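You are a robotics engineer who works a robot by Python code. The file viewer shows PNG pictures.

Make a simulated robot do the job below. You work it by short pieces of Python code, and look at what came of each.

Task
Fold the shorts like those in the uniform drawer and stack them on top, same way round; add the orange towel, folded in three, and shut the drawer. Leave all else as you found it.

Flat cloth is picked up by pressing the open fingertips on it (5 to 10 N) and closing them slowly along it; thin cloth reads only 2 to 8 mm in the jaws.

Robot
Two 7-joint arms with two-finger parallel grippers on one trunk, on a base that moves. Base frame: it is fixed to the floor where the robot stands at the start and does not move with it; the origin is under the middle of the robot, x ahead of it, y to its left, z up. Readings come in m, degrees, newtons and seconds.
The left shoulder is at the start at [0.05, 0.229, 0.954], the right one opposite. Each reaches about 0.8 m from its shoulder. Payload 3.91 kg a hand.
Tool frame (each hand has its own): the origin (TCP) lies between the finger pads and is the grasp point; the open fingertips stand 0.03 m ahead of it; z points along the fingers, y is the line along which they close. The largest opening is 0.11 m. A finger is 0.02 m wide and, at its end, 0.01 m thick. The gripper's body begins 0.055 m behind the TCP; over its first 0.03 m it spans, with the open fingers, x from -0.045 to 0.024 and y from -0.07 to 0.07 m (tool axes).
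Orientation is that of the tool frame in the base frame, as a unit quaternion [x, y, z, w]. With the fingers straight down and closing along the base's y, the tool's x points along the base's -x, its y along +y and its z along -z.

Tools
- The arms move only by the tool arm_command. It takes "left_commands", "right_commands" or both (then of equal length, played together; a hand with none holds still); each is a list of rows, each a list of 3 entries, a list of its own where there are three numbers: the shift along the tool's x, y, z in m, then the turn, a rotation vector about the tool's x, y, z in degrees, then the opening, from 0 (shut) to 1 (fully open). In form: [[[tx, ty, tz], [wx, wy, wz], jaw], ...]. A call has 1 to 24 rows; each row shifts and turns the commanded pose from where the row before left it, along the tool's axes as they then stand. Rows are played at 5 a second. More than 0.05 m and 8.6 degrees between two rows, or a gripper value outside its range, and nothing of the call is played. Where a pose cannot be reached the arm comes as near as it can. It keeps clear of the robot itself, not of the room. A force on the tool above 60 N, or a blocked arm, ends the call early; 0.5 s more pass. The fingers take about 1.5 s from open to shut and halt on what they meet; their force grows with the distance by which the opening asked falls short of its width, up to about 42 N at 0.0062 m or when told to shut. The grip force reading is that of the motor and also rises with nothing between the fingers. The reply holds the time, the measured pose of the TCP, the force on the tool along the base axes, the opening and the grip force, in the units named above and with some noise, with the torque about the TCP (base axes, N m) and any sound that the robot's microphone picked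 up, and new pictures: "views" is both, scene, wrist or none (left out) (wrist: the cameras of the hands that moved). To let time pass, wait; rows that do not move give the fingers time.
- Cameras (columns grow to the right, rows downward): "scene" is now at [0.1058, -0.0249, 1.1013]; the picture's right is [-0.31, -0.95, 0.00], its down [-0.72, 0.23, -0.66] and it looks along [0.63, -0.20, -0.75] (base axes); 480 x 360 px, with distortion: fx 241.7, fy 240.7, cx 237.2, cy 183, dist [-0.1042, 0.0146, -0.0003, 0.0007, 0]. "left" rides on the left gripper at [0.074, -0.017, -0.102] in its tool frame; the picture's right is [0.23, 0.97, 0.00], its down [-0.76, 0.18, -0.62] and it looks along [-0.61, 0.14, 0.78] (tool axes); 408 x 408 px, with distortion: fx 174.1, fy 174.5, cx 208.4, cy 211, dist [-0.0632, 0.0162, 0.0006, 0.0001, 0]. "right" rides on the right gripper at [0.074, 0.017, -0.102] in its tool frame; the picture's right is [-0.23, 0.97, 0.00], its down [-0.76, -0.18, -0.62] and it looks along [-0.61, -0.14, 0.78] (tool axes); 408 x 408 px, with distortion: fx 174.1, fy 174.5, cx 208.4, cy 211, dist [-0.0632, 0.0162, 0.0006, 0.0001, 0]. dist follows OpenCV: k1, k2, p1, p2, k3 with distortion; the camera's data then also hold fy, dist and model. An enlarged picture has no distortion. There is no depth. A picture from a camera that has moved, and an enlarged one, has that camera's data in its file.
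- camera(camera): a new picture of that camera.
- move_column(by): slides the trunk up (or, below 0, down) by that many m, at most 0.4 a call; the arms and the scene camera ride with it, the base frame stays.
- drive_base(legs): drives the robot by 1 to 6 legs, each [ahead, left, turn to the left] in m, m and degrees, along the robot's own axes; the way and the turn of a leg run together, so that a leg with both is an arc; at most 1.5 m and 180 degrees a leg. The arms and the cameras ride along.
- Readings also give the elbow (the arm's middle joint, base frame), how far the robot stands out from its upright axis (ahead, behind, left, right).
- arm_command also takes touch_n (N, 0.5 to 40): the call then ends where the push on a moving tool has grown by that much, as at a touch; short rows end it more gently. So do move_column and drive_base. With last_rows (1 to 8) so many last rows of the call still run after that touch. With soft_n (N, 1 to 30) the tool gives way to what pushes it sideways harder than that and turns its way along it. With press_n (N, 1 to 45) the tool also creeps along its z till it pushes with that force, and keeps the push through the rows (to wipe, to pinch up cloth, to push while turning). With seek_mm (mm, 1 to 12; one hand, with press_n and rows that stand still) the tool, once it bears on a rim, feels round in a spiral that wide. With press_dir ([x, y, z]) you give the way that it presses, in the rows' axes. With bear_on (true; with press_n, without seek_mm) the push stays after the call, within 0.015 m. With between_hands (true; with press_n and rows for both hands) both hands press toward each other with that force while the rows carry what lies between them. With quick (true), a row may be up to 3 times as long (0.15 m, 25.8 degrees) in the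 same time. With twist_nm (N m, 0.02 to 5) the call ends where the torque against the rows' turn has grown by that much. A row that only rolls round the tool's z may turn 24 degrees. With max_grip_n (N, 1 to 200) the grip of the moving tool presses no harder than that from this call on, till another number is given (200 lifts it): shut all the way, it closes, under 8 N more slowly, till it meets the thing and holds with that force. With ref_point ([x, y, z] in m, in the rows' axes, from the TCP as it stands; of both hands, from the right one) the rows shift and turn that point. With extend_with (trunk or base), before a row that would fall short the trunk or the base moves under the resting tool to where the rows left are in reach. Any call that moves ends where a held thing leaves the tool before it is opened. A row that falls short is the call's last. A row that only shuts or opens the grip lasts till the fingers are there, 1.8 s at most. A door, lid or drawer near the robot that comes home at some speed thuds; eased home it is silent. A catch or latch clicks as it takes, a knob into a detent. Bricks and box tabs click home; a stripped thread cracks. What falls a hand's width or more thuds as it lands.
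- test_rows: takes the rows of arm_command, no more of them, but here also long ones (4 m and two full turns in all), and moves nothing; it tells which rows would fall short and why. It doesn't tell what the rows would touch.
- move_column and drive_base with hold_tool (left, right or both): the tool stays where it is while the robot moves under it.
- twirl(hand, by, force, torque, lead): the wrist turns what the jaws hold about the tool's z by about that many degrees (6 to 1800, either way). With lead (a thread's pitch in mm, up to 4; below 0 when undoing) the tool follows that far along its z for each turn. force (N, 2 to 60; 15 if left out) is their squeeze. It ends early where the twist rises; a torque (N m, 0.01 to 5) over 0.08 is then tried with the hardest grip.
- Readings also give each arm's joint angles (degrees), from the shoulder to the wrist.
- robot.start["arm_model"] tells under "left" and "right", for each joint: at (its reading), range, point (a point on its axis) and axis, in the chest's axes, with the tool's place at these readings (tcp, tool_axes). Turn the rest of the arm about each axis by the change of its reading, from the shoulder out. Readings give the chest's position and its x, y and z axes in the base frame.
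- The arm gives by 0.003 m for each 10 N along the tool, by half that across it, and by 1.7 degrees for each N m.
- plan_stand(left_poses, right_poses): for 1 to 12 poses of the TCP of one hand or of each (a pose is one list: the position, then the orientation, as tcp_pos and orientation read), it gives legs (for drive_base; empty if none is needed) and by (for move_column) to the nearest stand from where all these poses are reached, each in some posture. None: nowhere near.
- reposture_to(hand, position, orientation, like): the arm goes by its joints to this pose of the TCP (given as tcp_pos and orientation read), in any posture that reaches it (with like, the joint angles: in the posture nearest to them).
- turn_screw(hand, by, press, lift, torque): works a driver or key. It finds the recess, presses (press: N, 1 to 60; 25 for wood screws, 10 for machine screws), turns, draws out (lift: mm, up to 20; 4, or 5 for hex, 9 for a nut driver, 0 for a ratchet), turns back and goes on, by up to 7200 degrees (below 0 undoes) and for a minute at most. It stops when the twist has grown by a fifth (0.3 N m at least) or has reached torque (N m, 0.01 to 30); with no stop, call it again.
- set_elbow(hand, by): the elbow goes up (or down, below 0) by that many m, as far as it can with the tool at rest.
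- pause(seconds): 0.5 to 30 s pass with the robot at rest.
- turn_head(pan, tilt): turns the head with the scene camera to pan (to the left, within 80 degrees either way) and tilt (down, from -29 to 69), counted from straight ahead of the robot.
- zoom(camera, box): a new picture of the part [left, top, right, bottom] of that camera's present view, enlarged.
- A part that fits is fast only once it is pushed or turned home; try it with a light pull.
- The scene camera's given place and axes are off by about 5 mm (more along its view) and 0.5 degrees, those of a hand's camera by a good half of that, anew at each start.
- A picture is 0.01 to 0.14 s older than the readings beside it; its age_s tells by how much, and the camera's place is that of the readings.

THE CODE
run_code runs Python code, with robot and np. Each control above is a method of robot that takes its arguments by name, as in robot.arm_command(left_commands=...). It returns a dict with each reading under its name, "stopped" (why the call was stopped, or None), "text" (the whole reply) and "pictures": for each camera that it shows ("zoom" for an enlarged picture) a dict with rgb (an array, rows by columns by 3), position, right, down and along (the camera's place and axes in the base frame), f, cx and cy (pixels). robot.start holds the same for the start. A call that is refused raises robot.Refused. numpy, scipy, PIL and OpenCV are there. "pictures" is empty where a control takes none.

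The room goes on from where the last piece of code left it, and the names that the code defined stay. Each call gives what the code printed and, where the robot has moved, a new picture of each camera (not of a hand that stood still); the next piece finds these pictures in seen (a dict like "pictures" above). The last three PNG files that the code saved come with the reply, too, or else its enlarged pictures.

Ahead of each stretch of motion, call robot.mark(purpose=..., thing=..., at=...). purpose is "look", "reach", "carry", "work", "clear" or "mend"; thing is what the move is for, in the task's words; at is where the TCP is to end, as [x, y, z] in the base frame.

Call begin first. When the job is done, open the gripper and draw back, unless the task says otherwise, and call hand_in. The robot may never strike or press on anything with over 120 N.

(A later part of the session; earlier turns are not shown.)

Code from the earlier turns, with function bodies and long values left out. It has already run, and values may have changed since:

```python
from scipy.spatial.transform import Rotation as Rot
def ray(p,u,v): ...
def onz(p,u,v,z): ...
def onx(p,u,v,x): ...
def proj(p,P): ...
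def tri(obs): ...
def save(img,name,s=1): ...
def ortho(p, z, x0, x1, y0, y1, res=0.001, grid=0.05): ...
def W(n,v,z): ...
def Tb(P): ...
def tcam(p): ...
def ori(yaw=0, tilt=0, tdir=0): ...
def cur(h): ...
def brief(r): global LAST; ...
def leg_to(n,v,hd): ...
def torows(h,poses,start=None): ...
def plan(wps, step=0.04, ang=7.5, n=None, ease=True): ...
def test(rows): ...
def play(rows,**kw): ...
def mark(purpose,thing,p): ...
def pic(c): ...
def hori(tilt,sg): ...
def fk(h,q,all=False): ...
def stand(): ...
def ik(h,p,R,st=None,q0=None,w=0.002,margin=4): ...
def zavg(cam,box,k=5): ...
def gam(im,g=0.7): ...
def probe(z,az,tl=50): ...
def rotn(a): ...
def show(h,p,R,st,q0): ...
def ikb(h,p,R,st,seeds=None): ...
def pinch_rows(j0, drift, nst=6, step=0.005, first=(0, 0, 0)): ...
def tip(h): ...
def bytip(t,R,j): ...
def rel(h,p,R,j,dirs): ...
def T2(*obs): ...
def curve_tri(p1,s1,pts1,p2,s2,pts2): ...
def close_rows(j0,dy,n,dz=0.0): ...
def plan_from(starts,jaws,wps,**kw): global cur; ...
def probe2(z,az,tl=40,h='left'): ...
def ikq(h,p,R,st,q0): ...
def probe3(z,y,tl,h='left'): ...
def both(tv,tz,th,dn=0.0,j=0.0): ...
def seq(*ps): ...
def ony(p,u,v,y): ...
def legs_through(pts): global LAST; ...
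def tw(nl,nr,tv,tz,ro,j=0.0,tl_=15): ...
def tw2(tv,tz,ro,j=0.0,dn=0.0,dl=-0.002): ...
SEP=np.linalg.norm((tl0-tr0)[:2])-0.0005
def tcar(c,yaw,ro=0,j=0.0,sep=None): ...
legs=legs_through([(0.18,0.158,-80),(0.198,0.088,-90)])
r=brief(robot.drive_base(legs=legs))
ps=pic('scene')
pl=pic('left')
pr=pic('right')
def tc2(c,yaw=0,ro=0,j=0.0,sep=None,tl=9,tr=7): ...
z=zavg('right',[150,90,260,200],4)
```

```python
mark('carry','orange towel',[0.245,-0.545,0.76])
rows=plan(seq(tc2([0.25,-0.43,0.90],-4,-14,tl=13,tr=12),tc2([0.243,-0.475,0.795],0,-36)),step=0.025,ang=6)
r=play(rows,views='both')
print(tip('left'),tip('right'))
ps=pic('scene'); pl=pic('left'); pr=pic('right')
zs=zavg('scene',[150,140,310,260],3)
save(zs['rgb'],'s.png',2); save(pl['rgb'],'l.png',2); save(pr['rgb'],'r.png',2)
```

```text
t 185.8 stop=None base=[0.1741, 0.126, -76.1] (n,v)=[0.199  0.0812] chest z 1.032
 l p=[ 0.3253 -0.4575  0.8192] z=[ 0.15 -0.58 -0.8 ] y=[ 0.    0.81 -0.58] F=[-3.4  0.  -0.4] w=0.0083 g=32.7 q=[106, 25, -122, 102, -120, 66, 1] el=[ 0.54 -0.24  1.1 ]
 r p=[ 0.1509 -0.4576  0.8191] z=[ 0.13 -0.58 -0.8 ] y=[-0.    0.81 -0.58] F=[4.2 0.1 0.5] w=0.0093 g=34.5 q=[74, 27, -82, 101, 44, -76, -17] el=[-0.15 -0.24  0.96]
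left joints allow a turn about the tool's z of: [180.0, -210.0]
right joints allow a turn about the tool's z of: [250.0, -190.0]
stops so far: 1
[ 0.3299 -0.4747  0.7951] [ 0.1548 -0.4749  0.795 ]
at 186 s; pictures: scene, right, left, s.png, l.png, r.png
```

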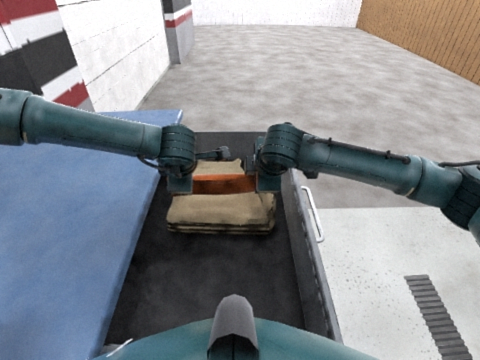

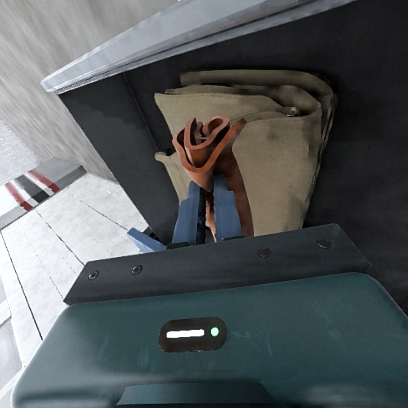

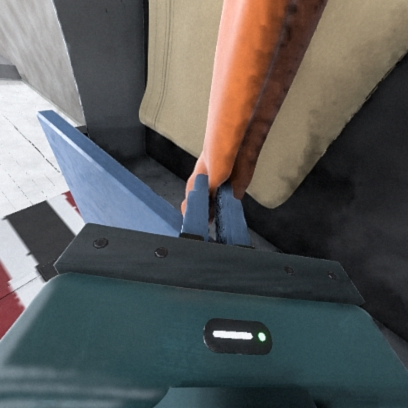

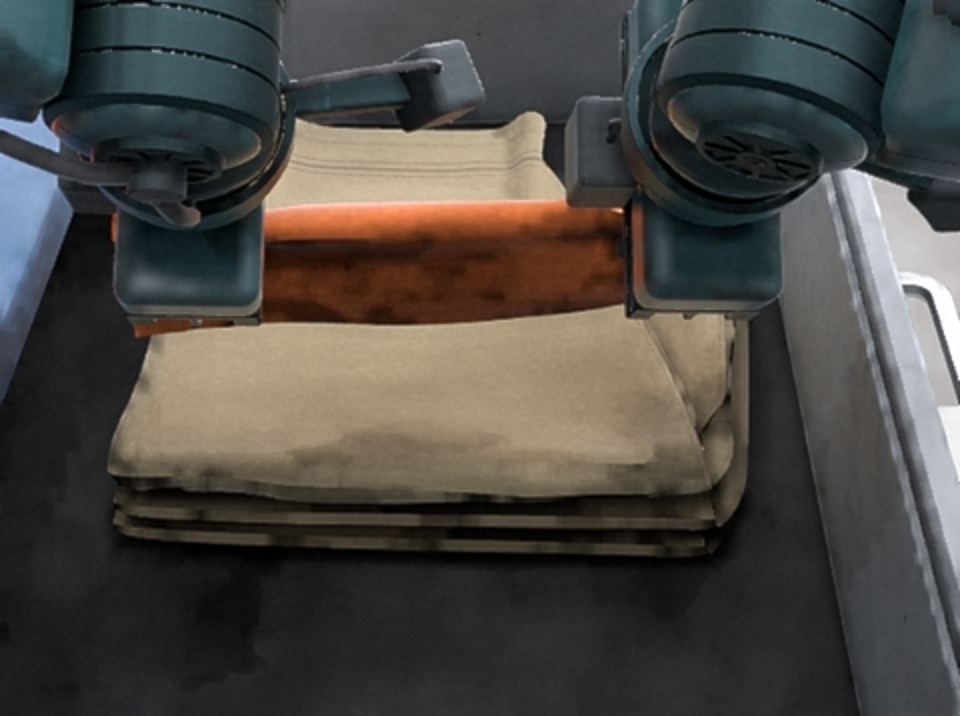

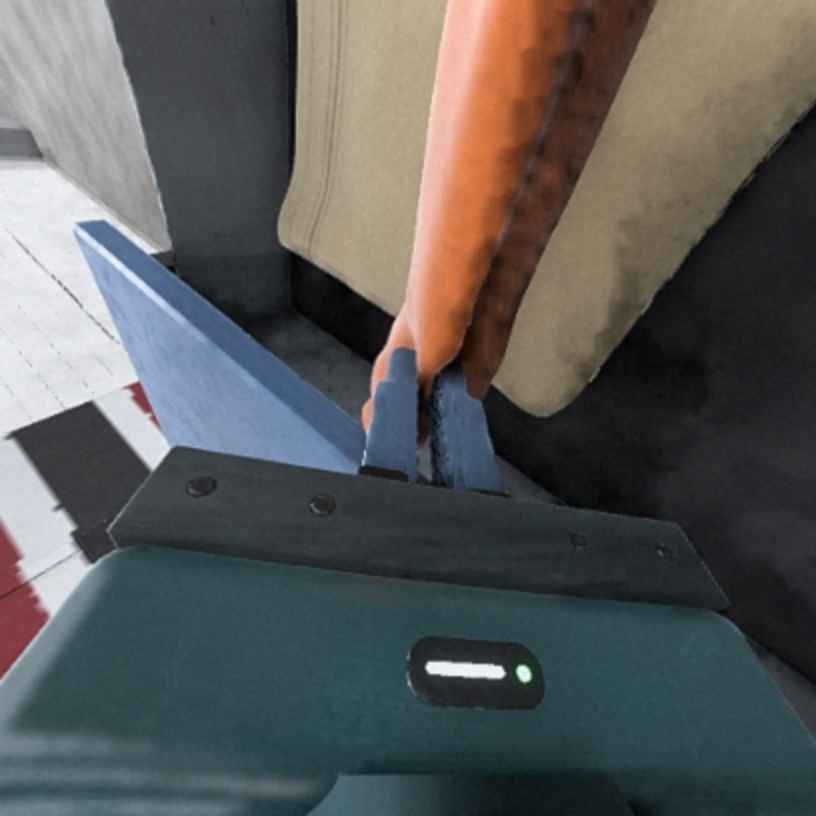

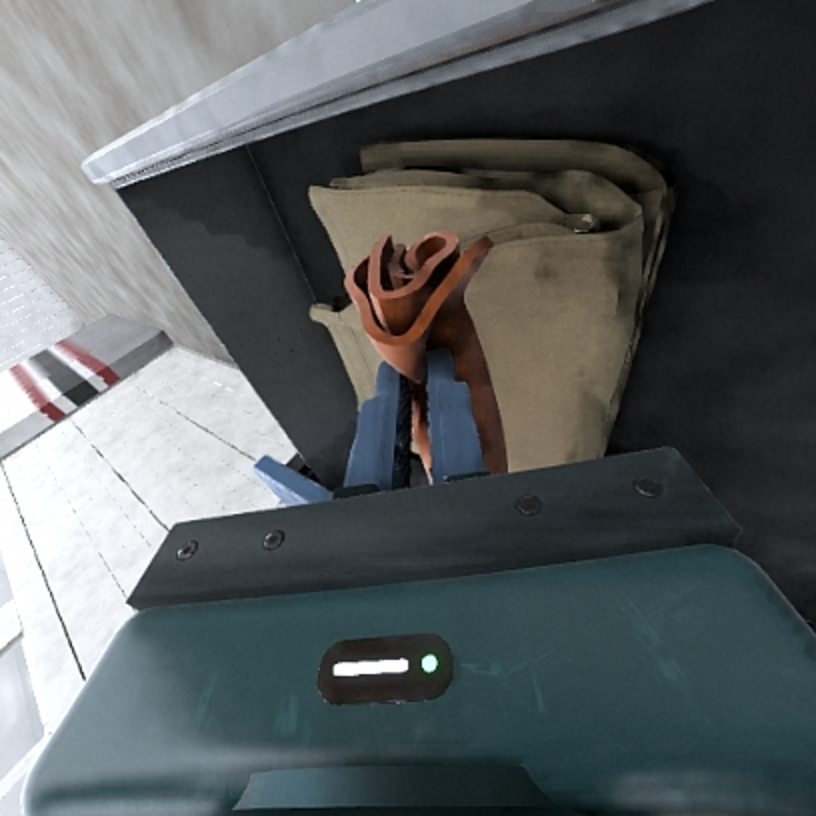

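```python
print('near edge (scene vs left)')
curve_tri(zs,2,[(300,323),(400,324),(480,321)],pl,2,[(655,0),(600,110),(545,230),(510,340),(485,395)])
print('near edge (scene vs right)')
curve_tri(zs,2,[(480,321),(560,312),(620,306)],pr,2,[(490,240),(470,275),(465,300),(480,335),(495,400),(507,470)])
print('stack corners')
print(T2((zs,2,110,470),(pl,2,545,415)))
print(T2((zs,2,535,113),(pr,2,313,312)))
print(T2((zs,2,707,485),(pr,2,638,230)))
for p in (pl,pr,zs): print(np.round(p['position'],3))
zr=zavg('right',[150,90,270,210],4); save(zr['rgb'],'z.png',2)
```

```text
near edge (scene vs left)
   [ 0.2954 -0.4517  0.7677] 0.0001 80
   [ 0.2535 -0.4572  0.7619] 0.0002 48
   [ 0.2191 -0.4556  0.7657] 0.0 11
near edge (scene vs right)
   [ 0.2188 -0.45    0.7711] 0.0001 109
   [ 0.1853 -0.4466  0.7802] 0.0001 99
   [ 0.1603 -0.448   0.7823] 0.0001 85
stack corners
(array([ 0.38  , -0.4204,  0.7058]), array([0.002, 0.002]))
(array([ 0.1964, -0.6609,  0.719 ]), array([0.0049, 0.0049]))
(array([ 0.1242, -0.4082,  0.7178]), array([0.0028, 0.0028]))
[ 0.236 -0.419  0.903]
[ 0.065 -0.391  0.884]
[ 0.197 -0.028  1.19 ]
at 186 s; pictures: z.png
```

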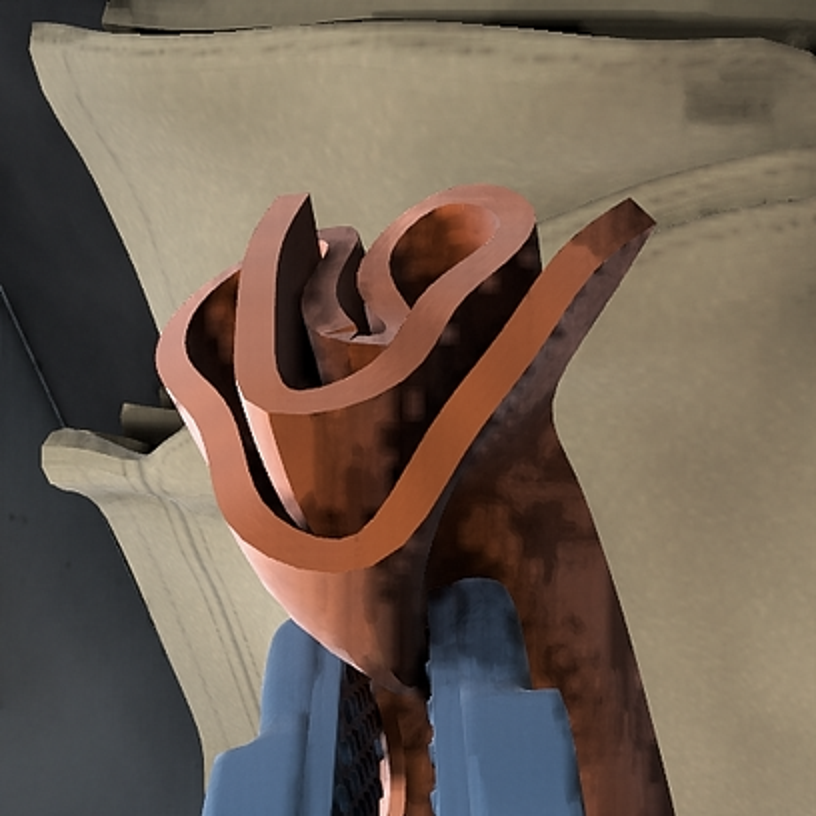

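```python
for nn in (0.11,0.12):
  print(nn)
  for nm,(u,v) in dict(free=(640,210),apex=(330,555),farfold=(165,345),farfold2=(240,270),innerfold=(500,190),innerfree=(295,195),base=(355,345)).items():
    print(' ',nm,np.round(onx(zr,u/2,v/2,nn),4))
for nm,(u,v) in dict(fingL=(300,622),fingR=(480,580)).items(): print(nm,np.round(onx(zr,u/2,v/2,0.147),4))
```

```text
0.11
  free [ 0.11   -0.4484  0.7715]
  apex [ 0.11   -0.4442  0.8323]
  farfold [ 0.11   -0.4866  0.8051]
  farfold2 [ 0.11   -0.4903  0.7878]
  innerfold [ 0.11   -0.4683  0.7661]
  innerfree [ 0.11   -0.4981  0.767 ]
  base [ 0.11   -0.4634  0.8022]
0.12
  free [ 0.12   -0.4612  0.7466]
  apex [ 0.12   -0.4561  0.8208]
  farfold [ 0.12   -0.5077  0.7876]
  farfold2 [ 0.12   -0.5123  0.7664]
  innerfold [ 0.12   -0.4854  0.74  ]
  innerfree [ 0.12   -0.5218  0.7411]
  base [ 0.12   -0.4795  0.784 ]
fingL [ 0.147  -0.4829  0.8032]
fingR [ 0.147  -0.4647  0.7887]
at 186 s; pictures: none, as the robot has not moved
```

```python
rows=plan(seq(tc2([0.245,-0.545,0.805],0,-4,sep=0.138,tl=-10,tr=16)),step=0.02,ang=5)
t=test(rows)
if 'every row' in t['text']:
    r=play(rows,views='none')
    print(tip('left'),tip('right'))
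    ps=pic('scene'); pl=pic('left'); pr=pic('right')
    zs=zavg('scene',[150,120,310,240],3)
    save(zs['rgb'],'s.png',2); save(pl['rgb'],'l.png',2); save(pr['rgb'],'r.png',2)
```

```text
9 rows: every row is in reach
t 188.6 stop=None base=[0.1741, 0.126, -76.1] (n,v)=[0.199  0.0812] chest z 1.032
 l p=[ 0.3212 -0.5435  0.8349] z=[-0.17 -0.08 -0.98] y=[-0.    1.   -0.08] F=[ 0.2 -0.  -0.4] w=0.0077 g=30.6 q=[94, 16, -104, 48, -72, 75, -60] el=[ 0.49 -0.26  1.05]
 r p=[ 0.1664 -0.5428  0.8338] z=[ 0.27 -0.08 -0.96] y=[ 0.01  1.   -0.08] F=[ 0.7 -0.3 -0.3] w=0.0086 g=32.6 q=[82, 6, -71, 42, 82, -83, -56] el=[-0.04 -0.27  0.99]
left joints allow a turn about the tool's z of: [110.0, -240.0]
right joints allow a turn about the tool's z of: [230.0, -110.0]
stops so far: 1
[ 0.3161 -0.5458  0.8054] [ 0.1746 -0.5451  0.805 ]
at 189 s; pictures: scene, right, left, s.png, l.png, r.png
```

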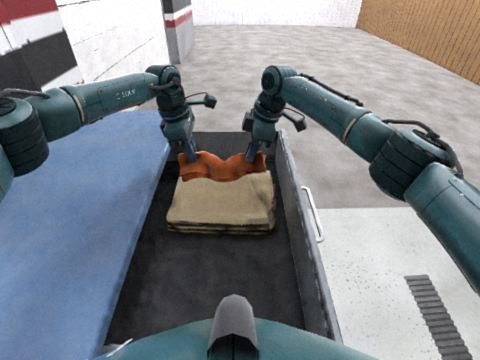

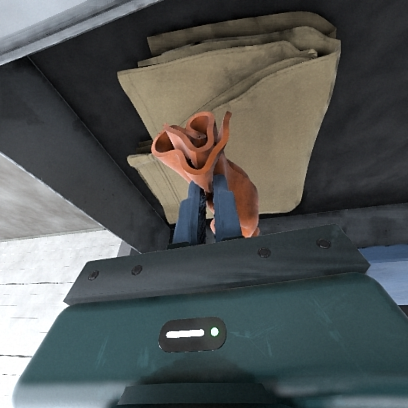

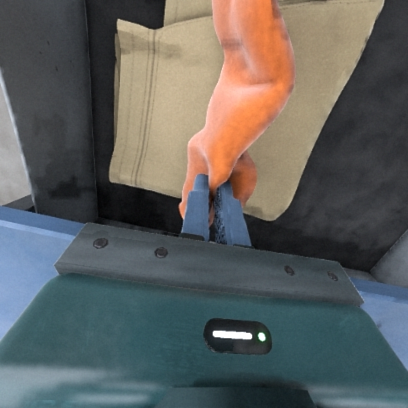

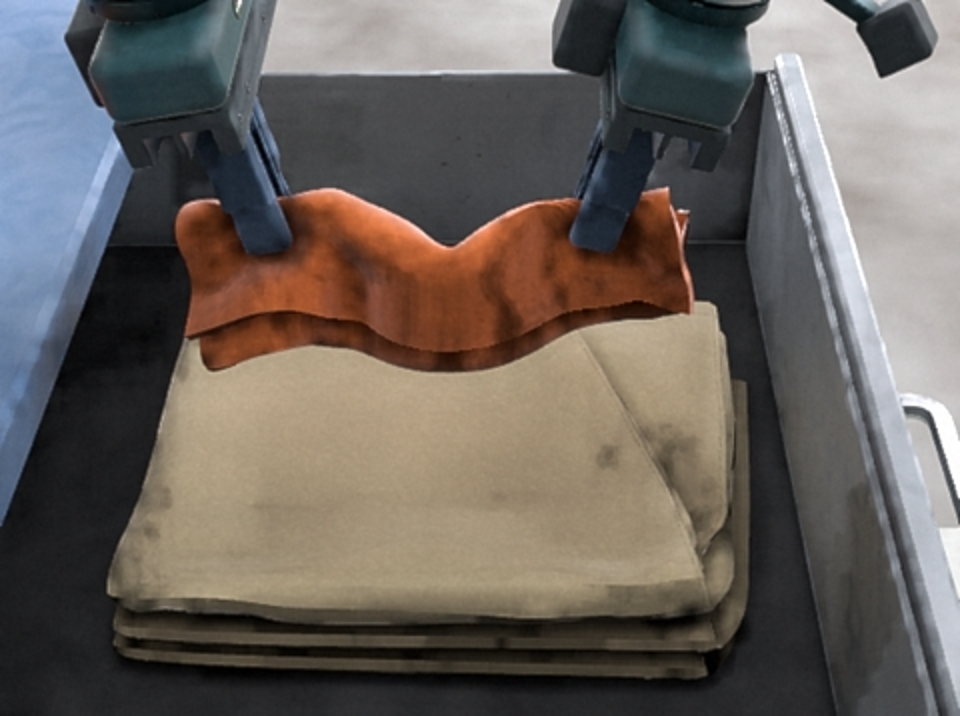

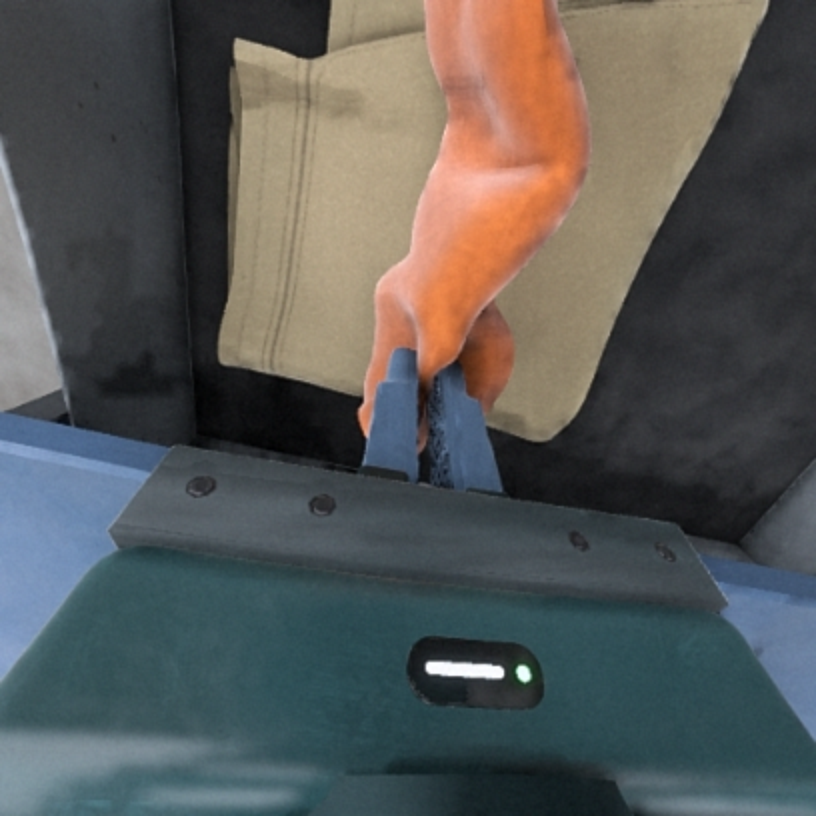

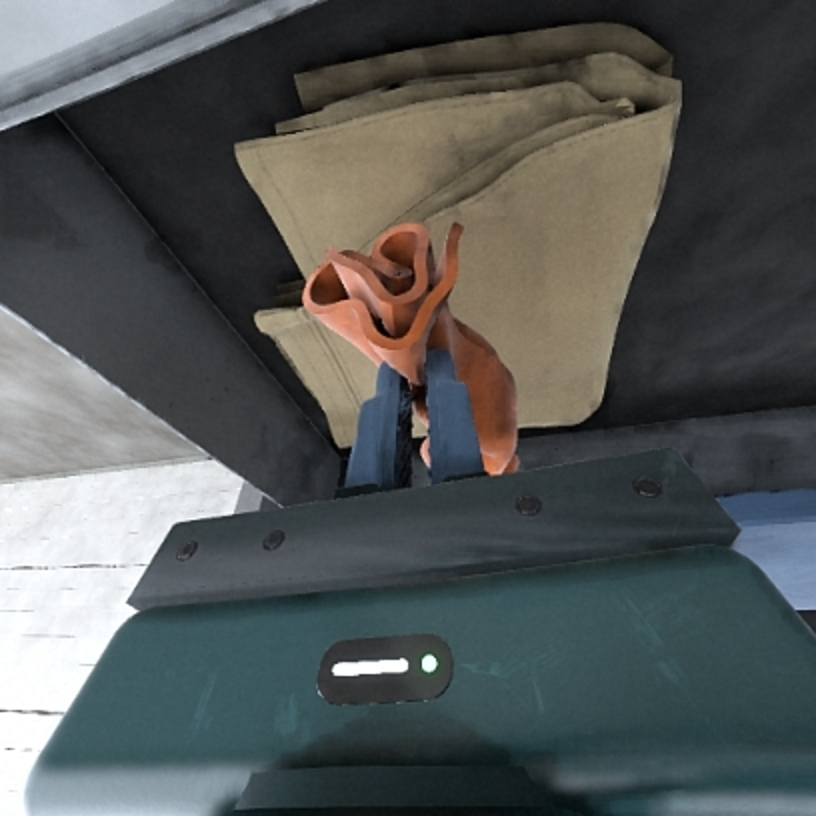

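```python
rows=plan(seq(tc2([0.228,-0.545,0.772],0,-3,sep=0.174,tl=7,tr=9),tc2([0.262,-0.545,0.752],0,-3,sep=0.174,tl=7,tr=9)),step=0.015,ang=5)
t=test(rows)
def look3(box=[150,120,310,240]):
    global ps,pl,pr,zs
    print(tip('left'),tip('right'))
    pl=pic('left'); pr=pic('right')
    zs=zavg('scene',box,3)
    save(zs['rgb'],'s.png',2); save(pl['rgb'],'l.png',2); save(pr['rgb'],'r.png',2)
if 'every row' in t['text']:
    r=play(rows,views='none'); look3()
```

```text
7 rows: every row is in reach
t 190.8 stop=None base=[0.1741, 0.126, -76.1] (n,v)=[0.199  0.0812] chest z 1.032
 l p=[ 0.3445 -0.5437  0.7816] z=[ 0.12 -0.05 -0.99] y=[ 0.    1.   -0.05] F=[-1.   0.1  0.1] w=0.0077 g=30.4 q=[91, 8, -112, 41, -80, 78, -58] el=[ 0.45 -0.27  1.03]
 r p=[ 0.1706 -0.5432  0.7818] z=[ 0.16 -0.05 -0.99] y=[ 0.    1.   -0.05] F=[ 1.2 -0.3  0.1] w=0.0086 g=32.5 q=[80, -2, -74, 30, 77, -82, -59] el=[ 0.   -0.27  0.98]
left joints allow a turn about the tool's z of: [110.0, -230.0]
right joints allow a turn about the tool's z of: [230.0, -110.0]
stops so far: 1
[ 0.3482 -0.5453  0.7519] [ 0.1753 -0.5447  0.7522]
at 191 s; pictures: scene, right, left, s.png, l.png, r.png
```

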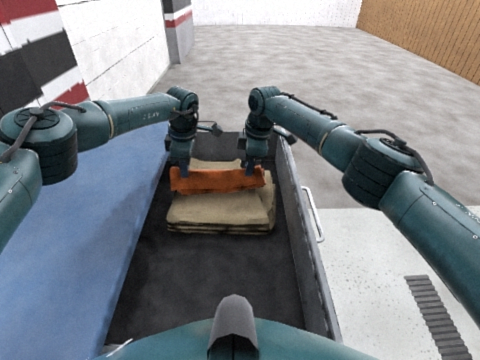

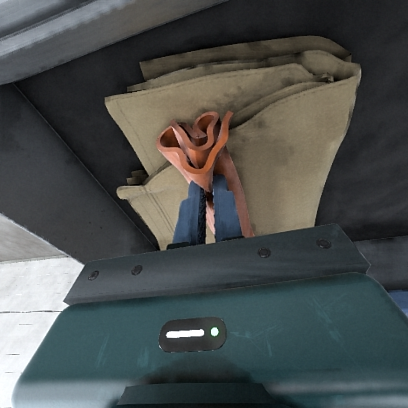

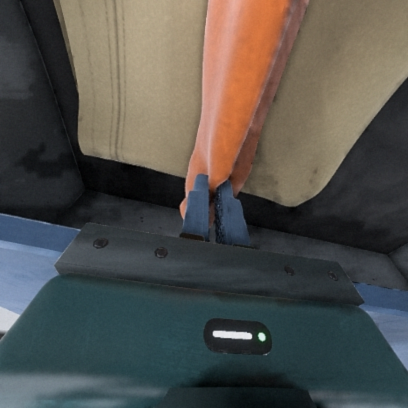

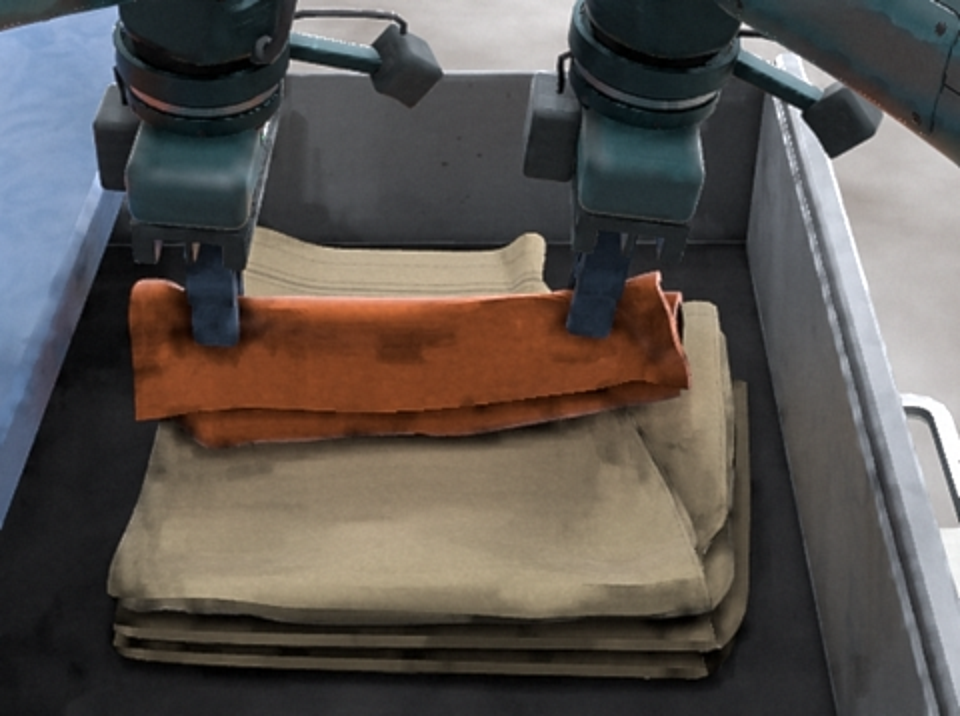

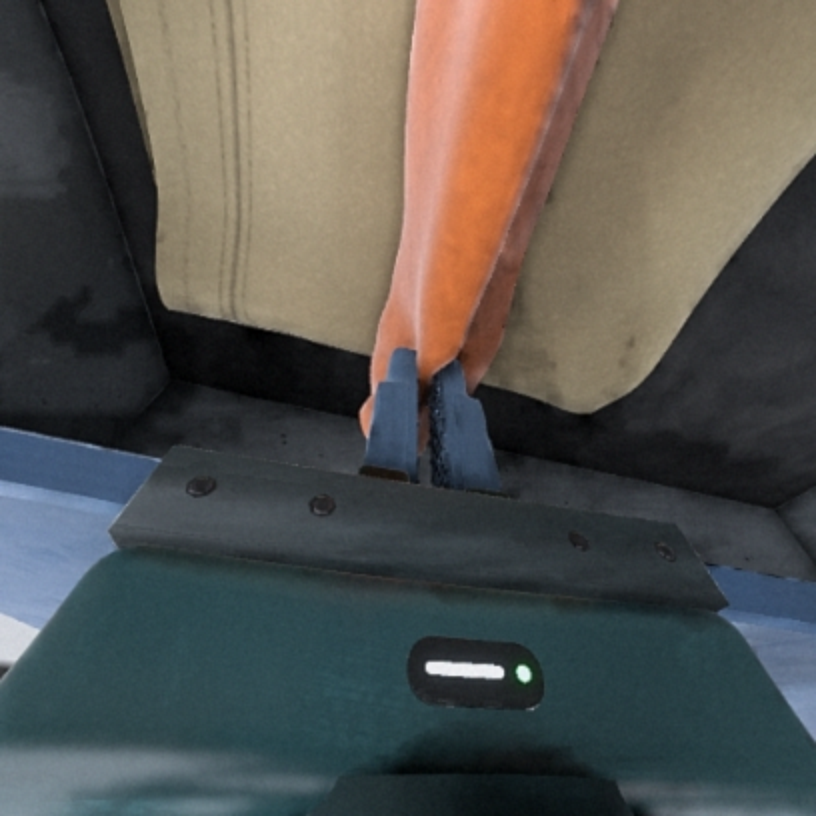

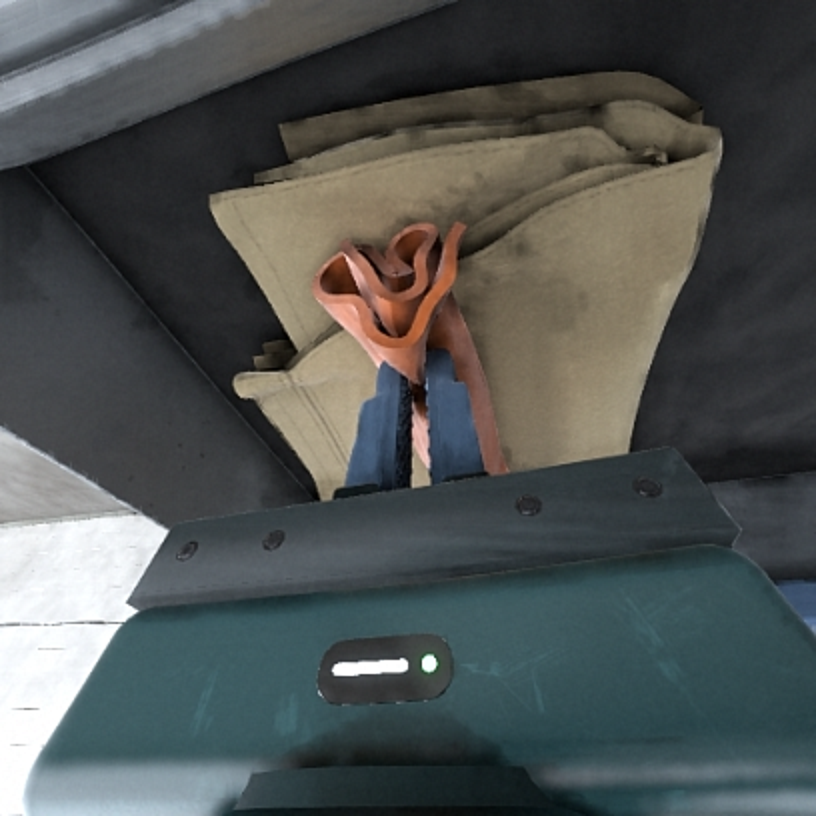

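```python
rows=plan(seq(tc2([0.226,-0.545,0.742],0,-3,sep=0.174,tl=7,tr=9),tc2([0.258,-0.545,0.734],0,-3,sep=0.174,tl=7,tr=9)),step=0.012,ang=5)
r=play(rows,views='none'); look3()
```

```text
t 192.6 stop=None base=[0.1741, 0.126, -76.1] (n,v)=[0.199  0.0812] chest z 1.032
 l p=[ 0.3417 -0.5435  0.7643] z=[ 0.12 -0.05 -0.99] y=[ 0.01  1.   -0.05] F=[-2.2  0.3  0.2] w=0.0077 g=30.6 q=[89, 7, -112, 39, -81, 77, -58] el=[ 0.45 -0.27  1.02]
 r p=[ 0.1658 -0.5438  0.7639] z=[ 0.16 -0.05 -0.99] y=[ 0.    1.   -0.05] F=[ 2.3 -0.   0.2] w=0.0086 g=32.7 q=[78, -2, -73, 29, 76, -80, -60] el=[ 0.   -0.27  0.97]
left joints allow a turn about the tool's z of: [110.0, -230.0]
right joints allow a turn about the tool's z of: [230.0, -110.0]
stops so far: 1
[ 0.3454 -0.5451  0.7346] [ 0.1705 -0.5454  0.7343]
at 193 s; pictures: scene, right, left, s.png, l.png, r.png
```

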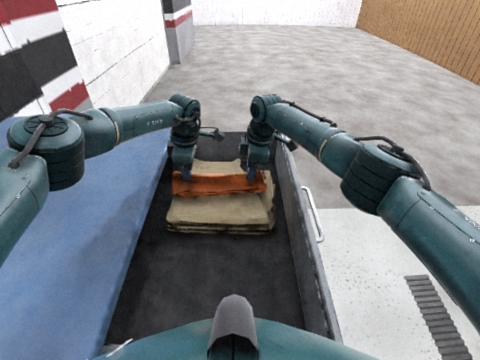

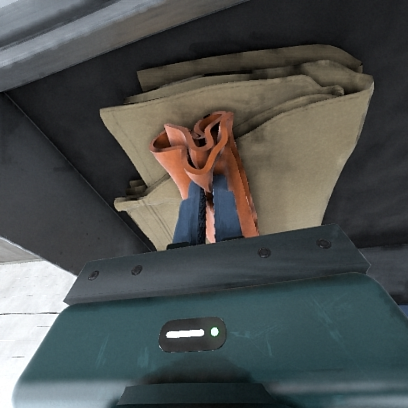

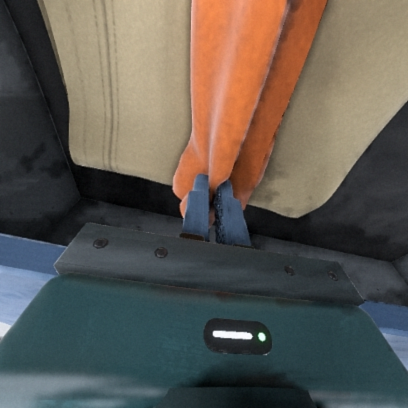

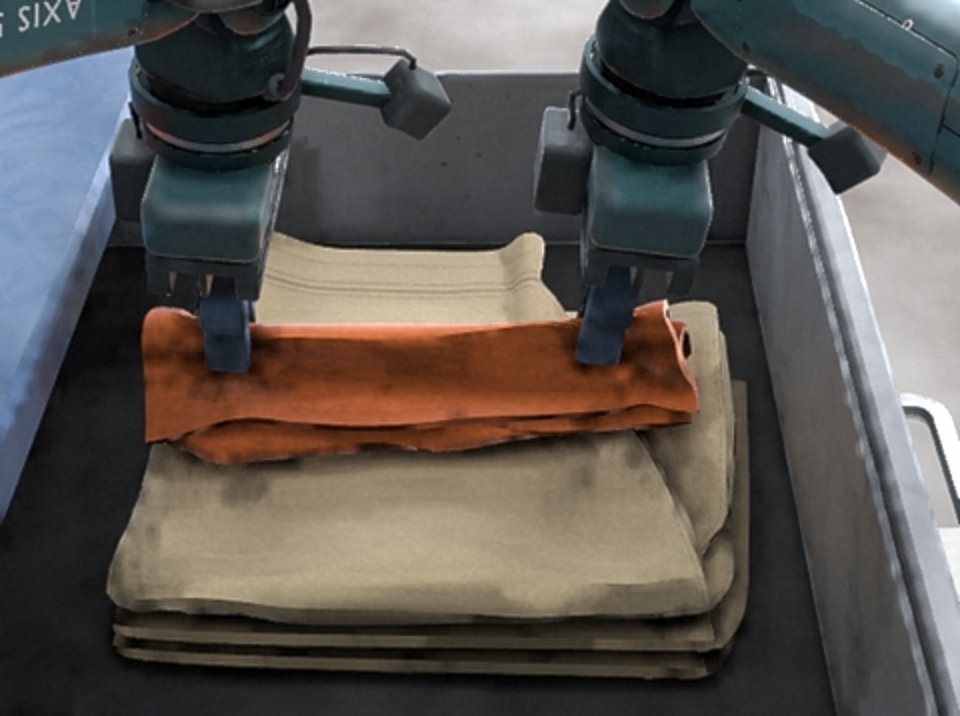

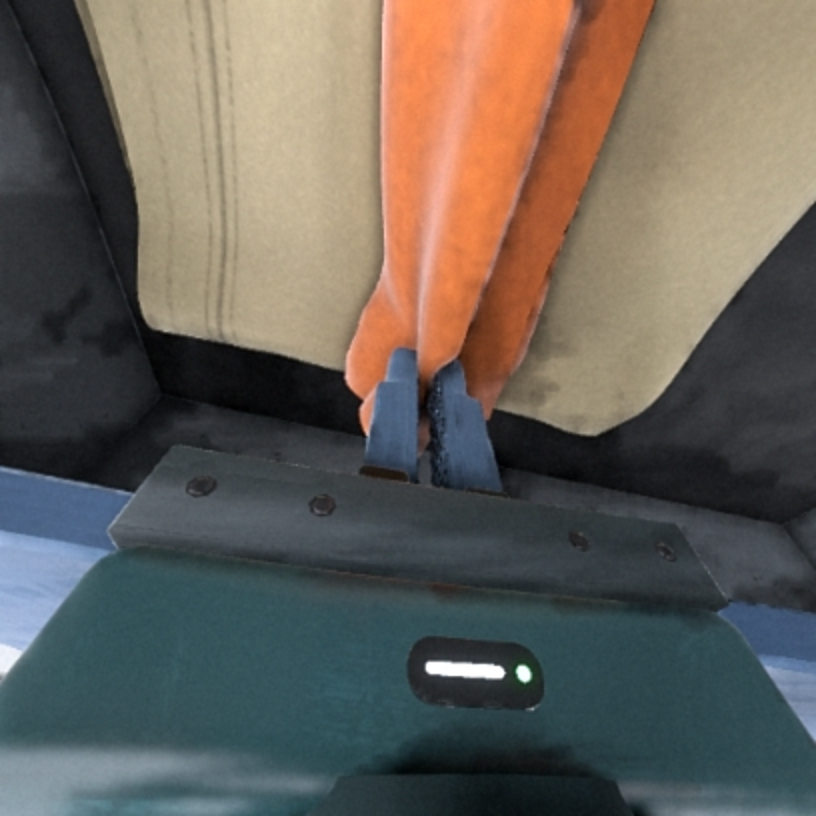

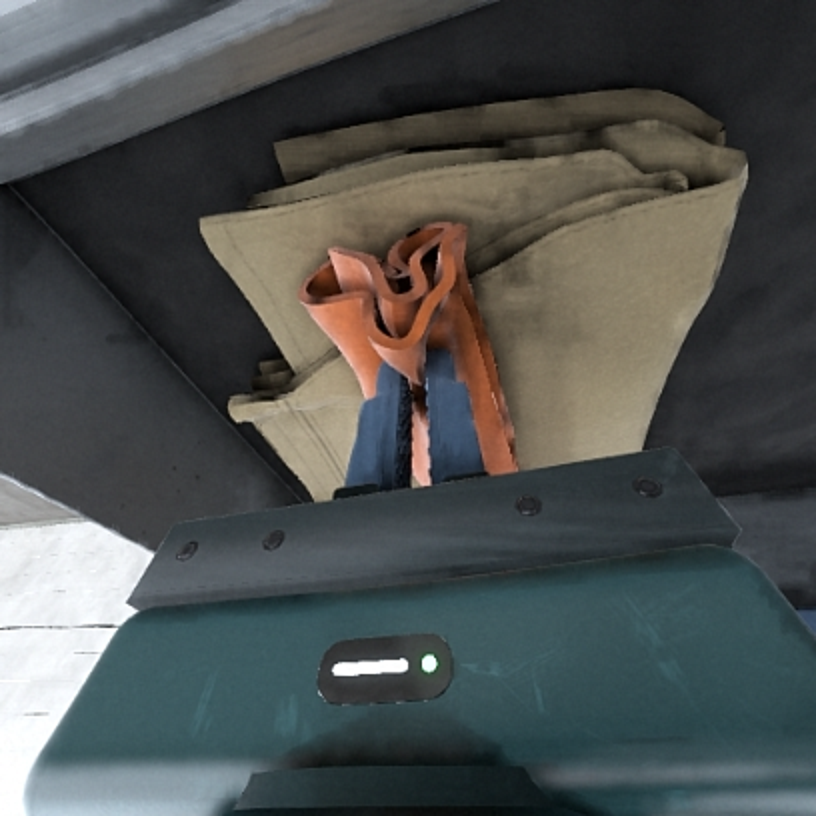

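```python
for u,v in [(382,50),(384,250),(347,365),(655,0),(600,150),(545,300),(525,350),(505,385)]: print((u,v),np.round(onz(pl,u/2,v/2,0.718),3))
rows=plan(seq(tc2([0.224,-0.543,0.727],0,-2,sep=0.174,tl=7,tr=9),tc2([0.250,-0.541,0.721],0,0,sep=0.174,tl=7,tr=9)),step=0.012,ang=5)
r=play(rows,views='none'); look3()
for u,v in [(382,50)]: pass
```

```text
(382, 50) [ 0.25  -0.578  0.718]
(384, 250) [ 0.305 -0.568  0.718]
(347, 365) [ 0.364 -0.577  0.718]
(655, 0) [ 0.226 -0.51   0.718]
(600, 150) [ 0.257 -0.506  0.718]
(545, 300) [ 0.308 -0.499  0.718]
(525, 350) [ 0.332 -0.497  0.718]
(505, 385) [ 0.354 -0.498  0.718]
t 195.3 stop=None base=[0.1741, 0.126, -76.1] (n,v)=[0.199  0.0812] chest z 1.033
 l p=[ 0.3331 -0.5408  0.7507] z=[ 0.12 -0.   -0.99] y=[-0.01  1.   -0.  ] F=[-1.9  0.2  0.5] w=0.0077 g=30.4 q=[86, 3, -111, 31, -80, 79, -62] el=[ 0.43 -0.27  1.01]
 r p=[ 0.1582 -0.5408  0.7503] z=[ 0.16 -0.   -0.99] y=[-0.  1. -0.] F=[ 1.2 -0.4  0. ] w=0.0086 g=32.2 q=[78, -4, -75, 22, 79, -81, -65] el=[ 0.01 -0.27  0.97]
left joints allow a turn about the tool's z of: [110.0, -230.0]
right joints allow a turn about the tool's z of: [230.0, -100.0]
stops so far: 1
[ 0.3366 -0.5408  0.7209] [ 0.1629 -0.5408  0.7207]
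at 196 s; pictures: scene, right, left, s.png, l.png, r.png
```

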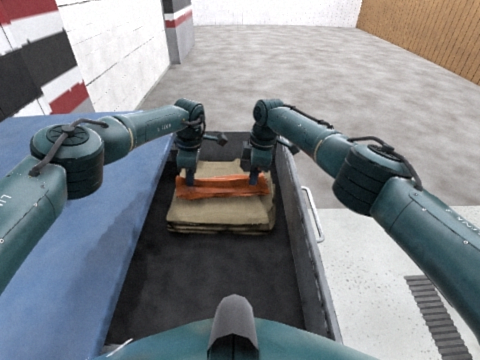

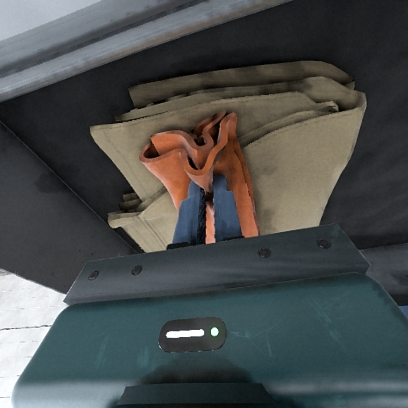

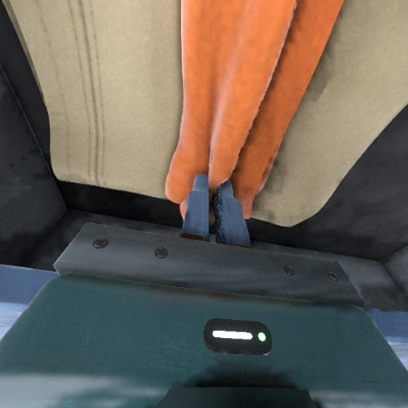

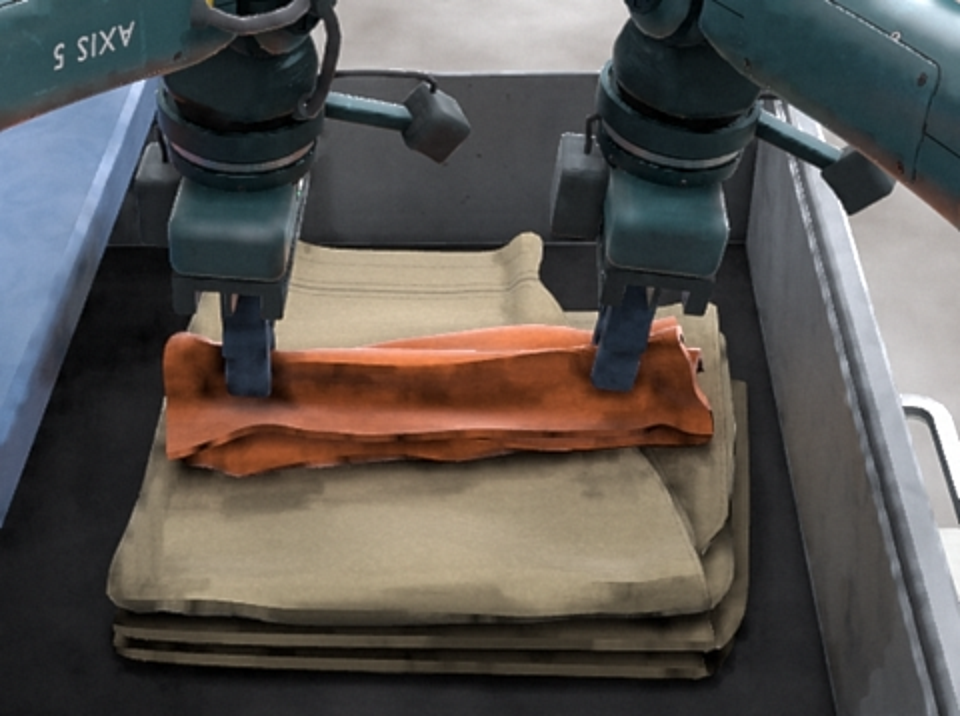

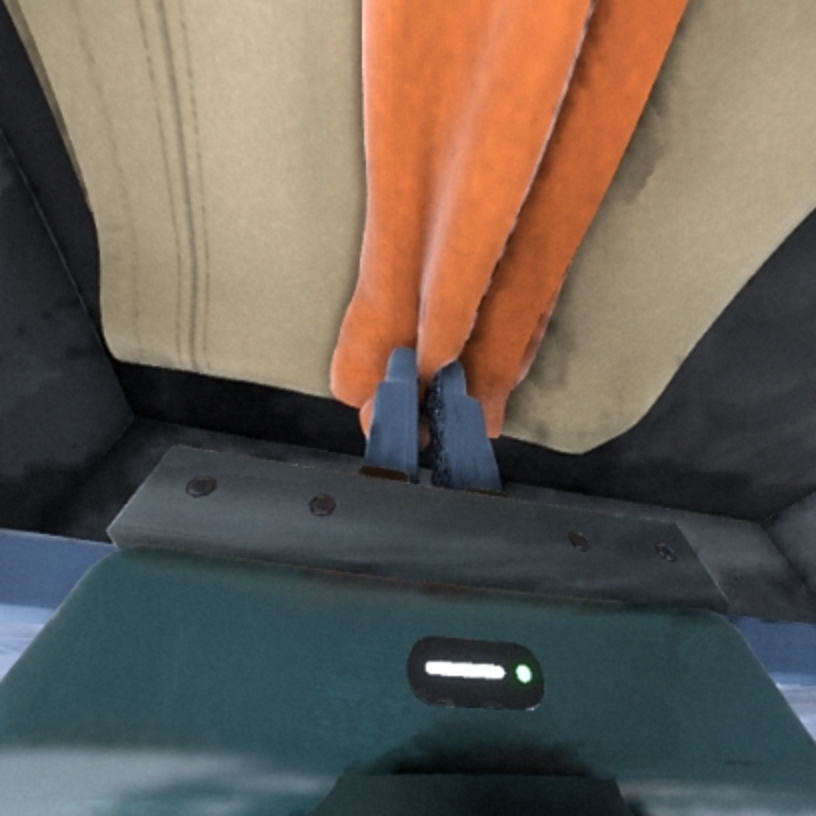

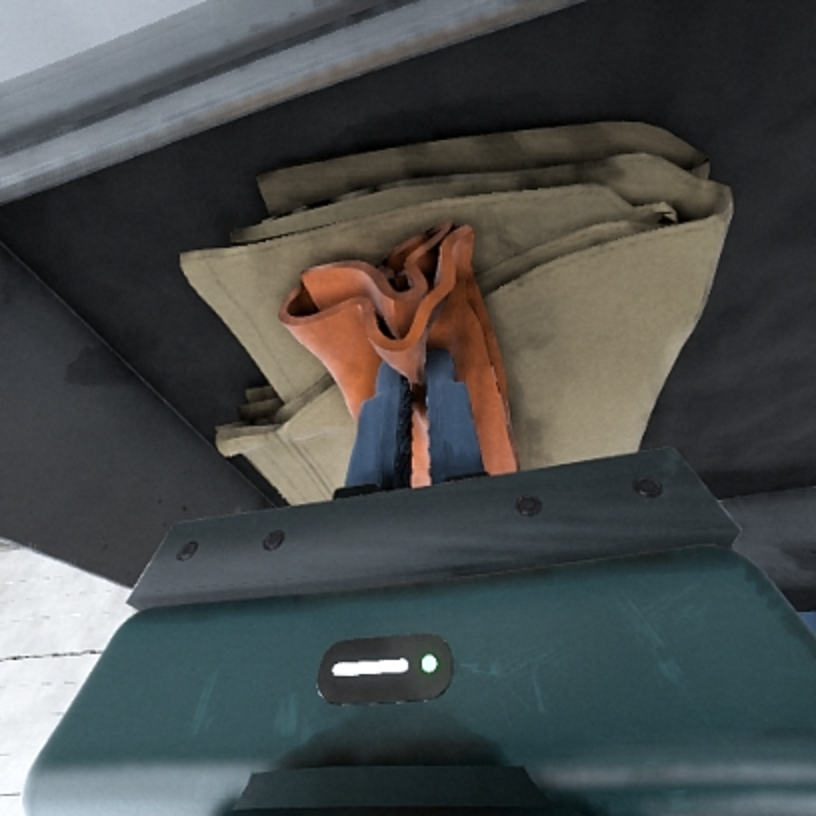

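```python
zr=zavg('right',[130,95,280,245],4); save(zr['rgb'],'z1.png',2)
z2=zavg('scene',[170,160,280,215],5); save(z2['rgb'],'z2.png',2.5)
zl=zavg('left',[150,40,340,230],3); save(zl['rgb'],'z3.png',2)
for u,v in [(362,50),(362,250),(333,385),(690,0),(610,190),(560,300),(530,370),(505,430)]: print((u,v),np.round(onz(pl,u/2,v/2,0.716),3))
```

```text
(362, 50) [ 0.244 -0.577  0.716]
(362, 250) [ 0.294 -0.57   0.716]
(333, 385) [ 0.359 -0.576  0.716]
(690, 0) [ 0.217 -0.502  0.716]
(610, 190) [ 0.256 -0.496  0.716]
(560, 300) [ 0.294 -0.493  0.716]
(530, 370) [ 0.327 -0.49   0.716]
(505, 430) [ 0.367 -0.485  0.716]
at 198 s; pictures: z1.png, z2.png, z3.png
```

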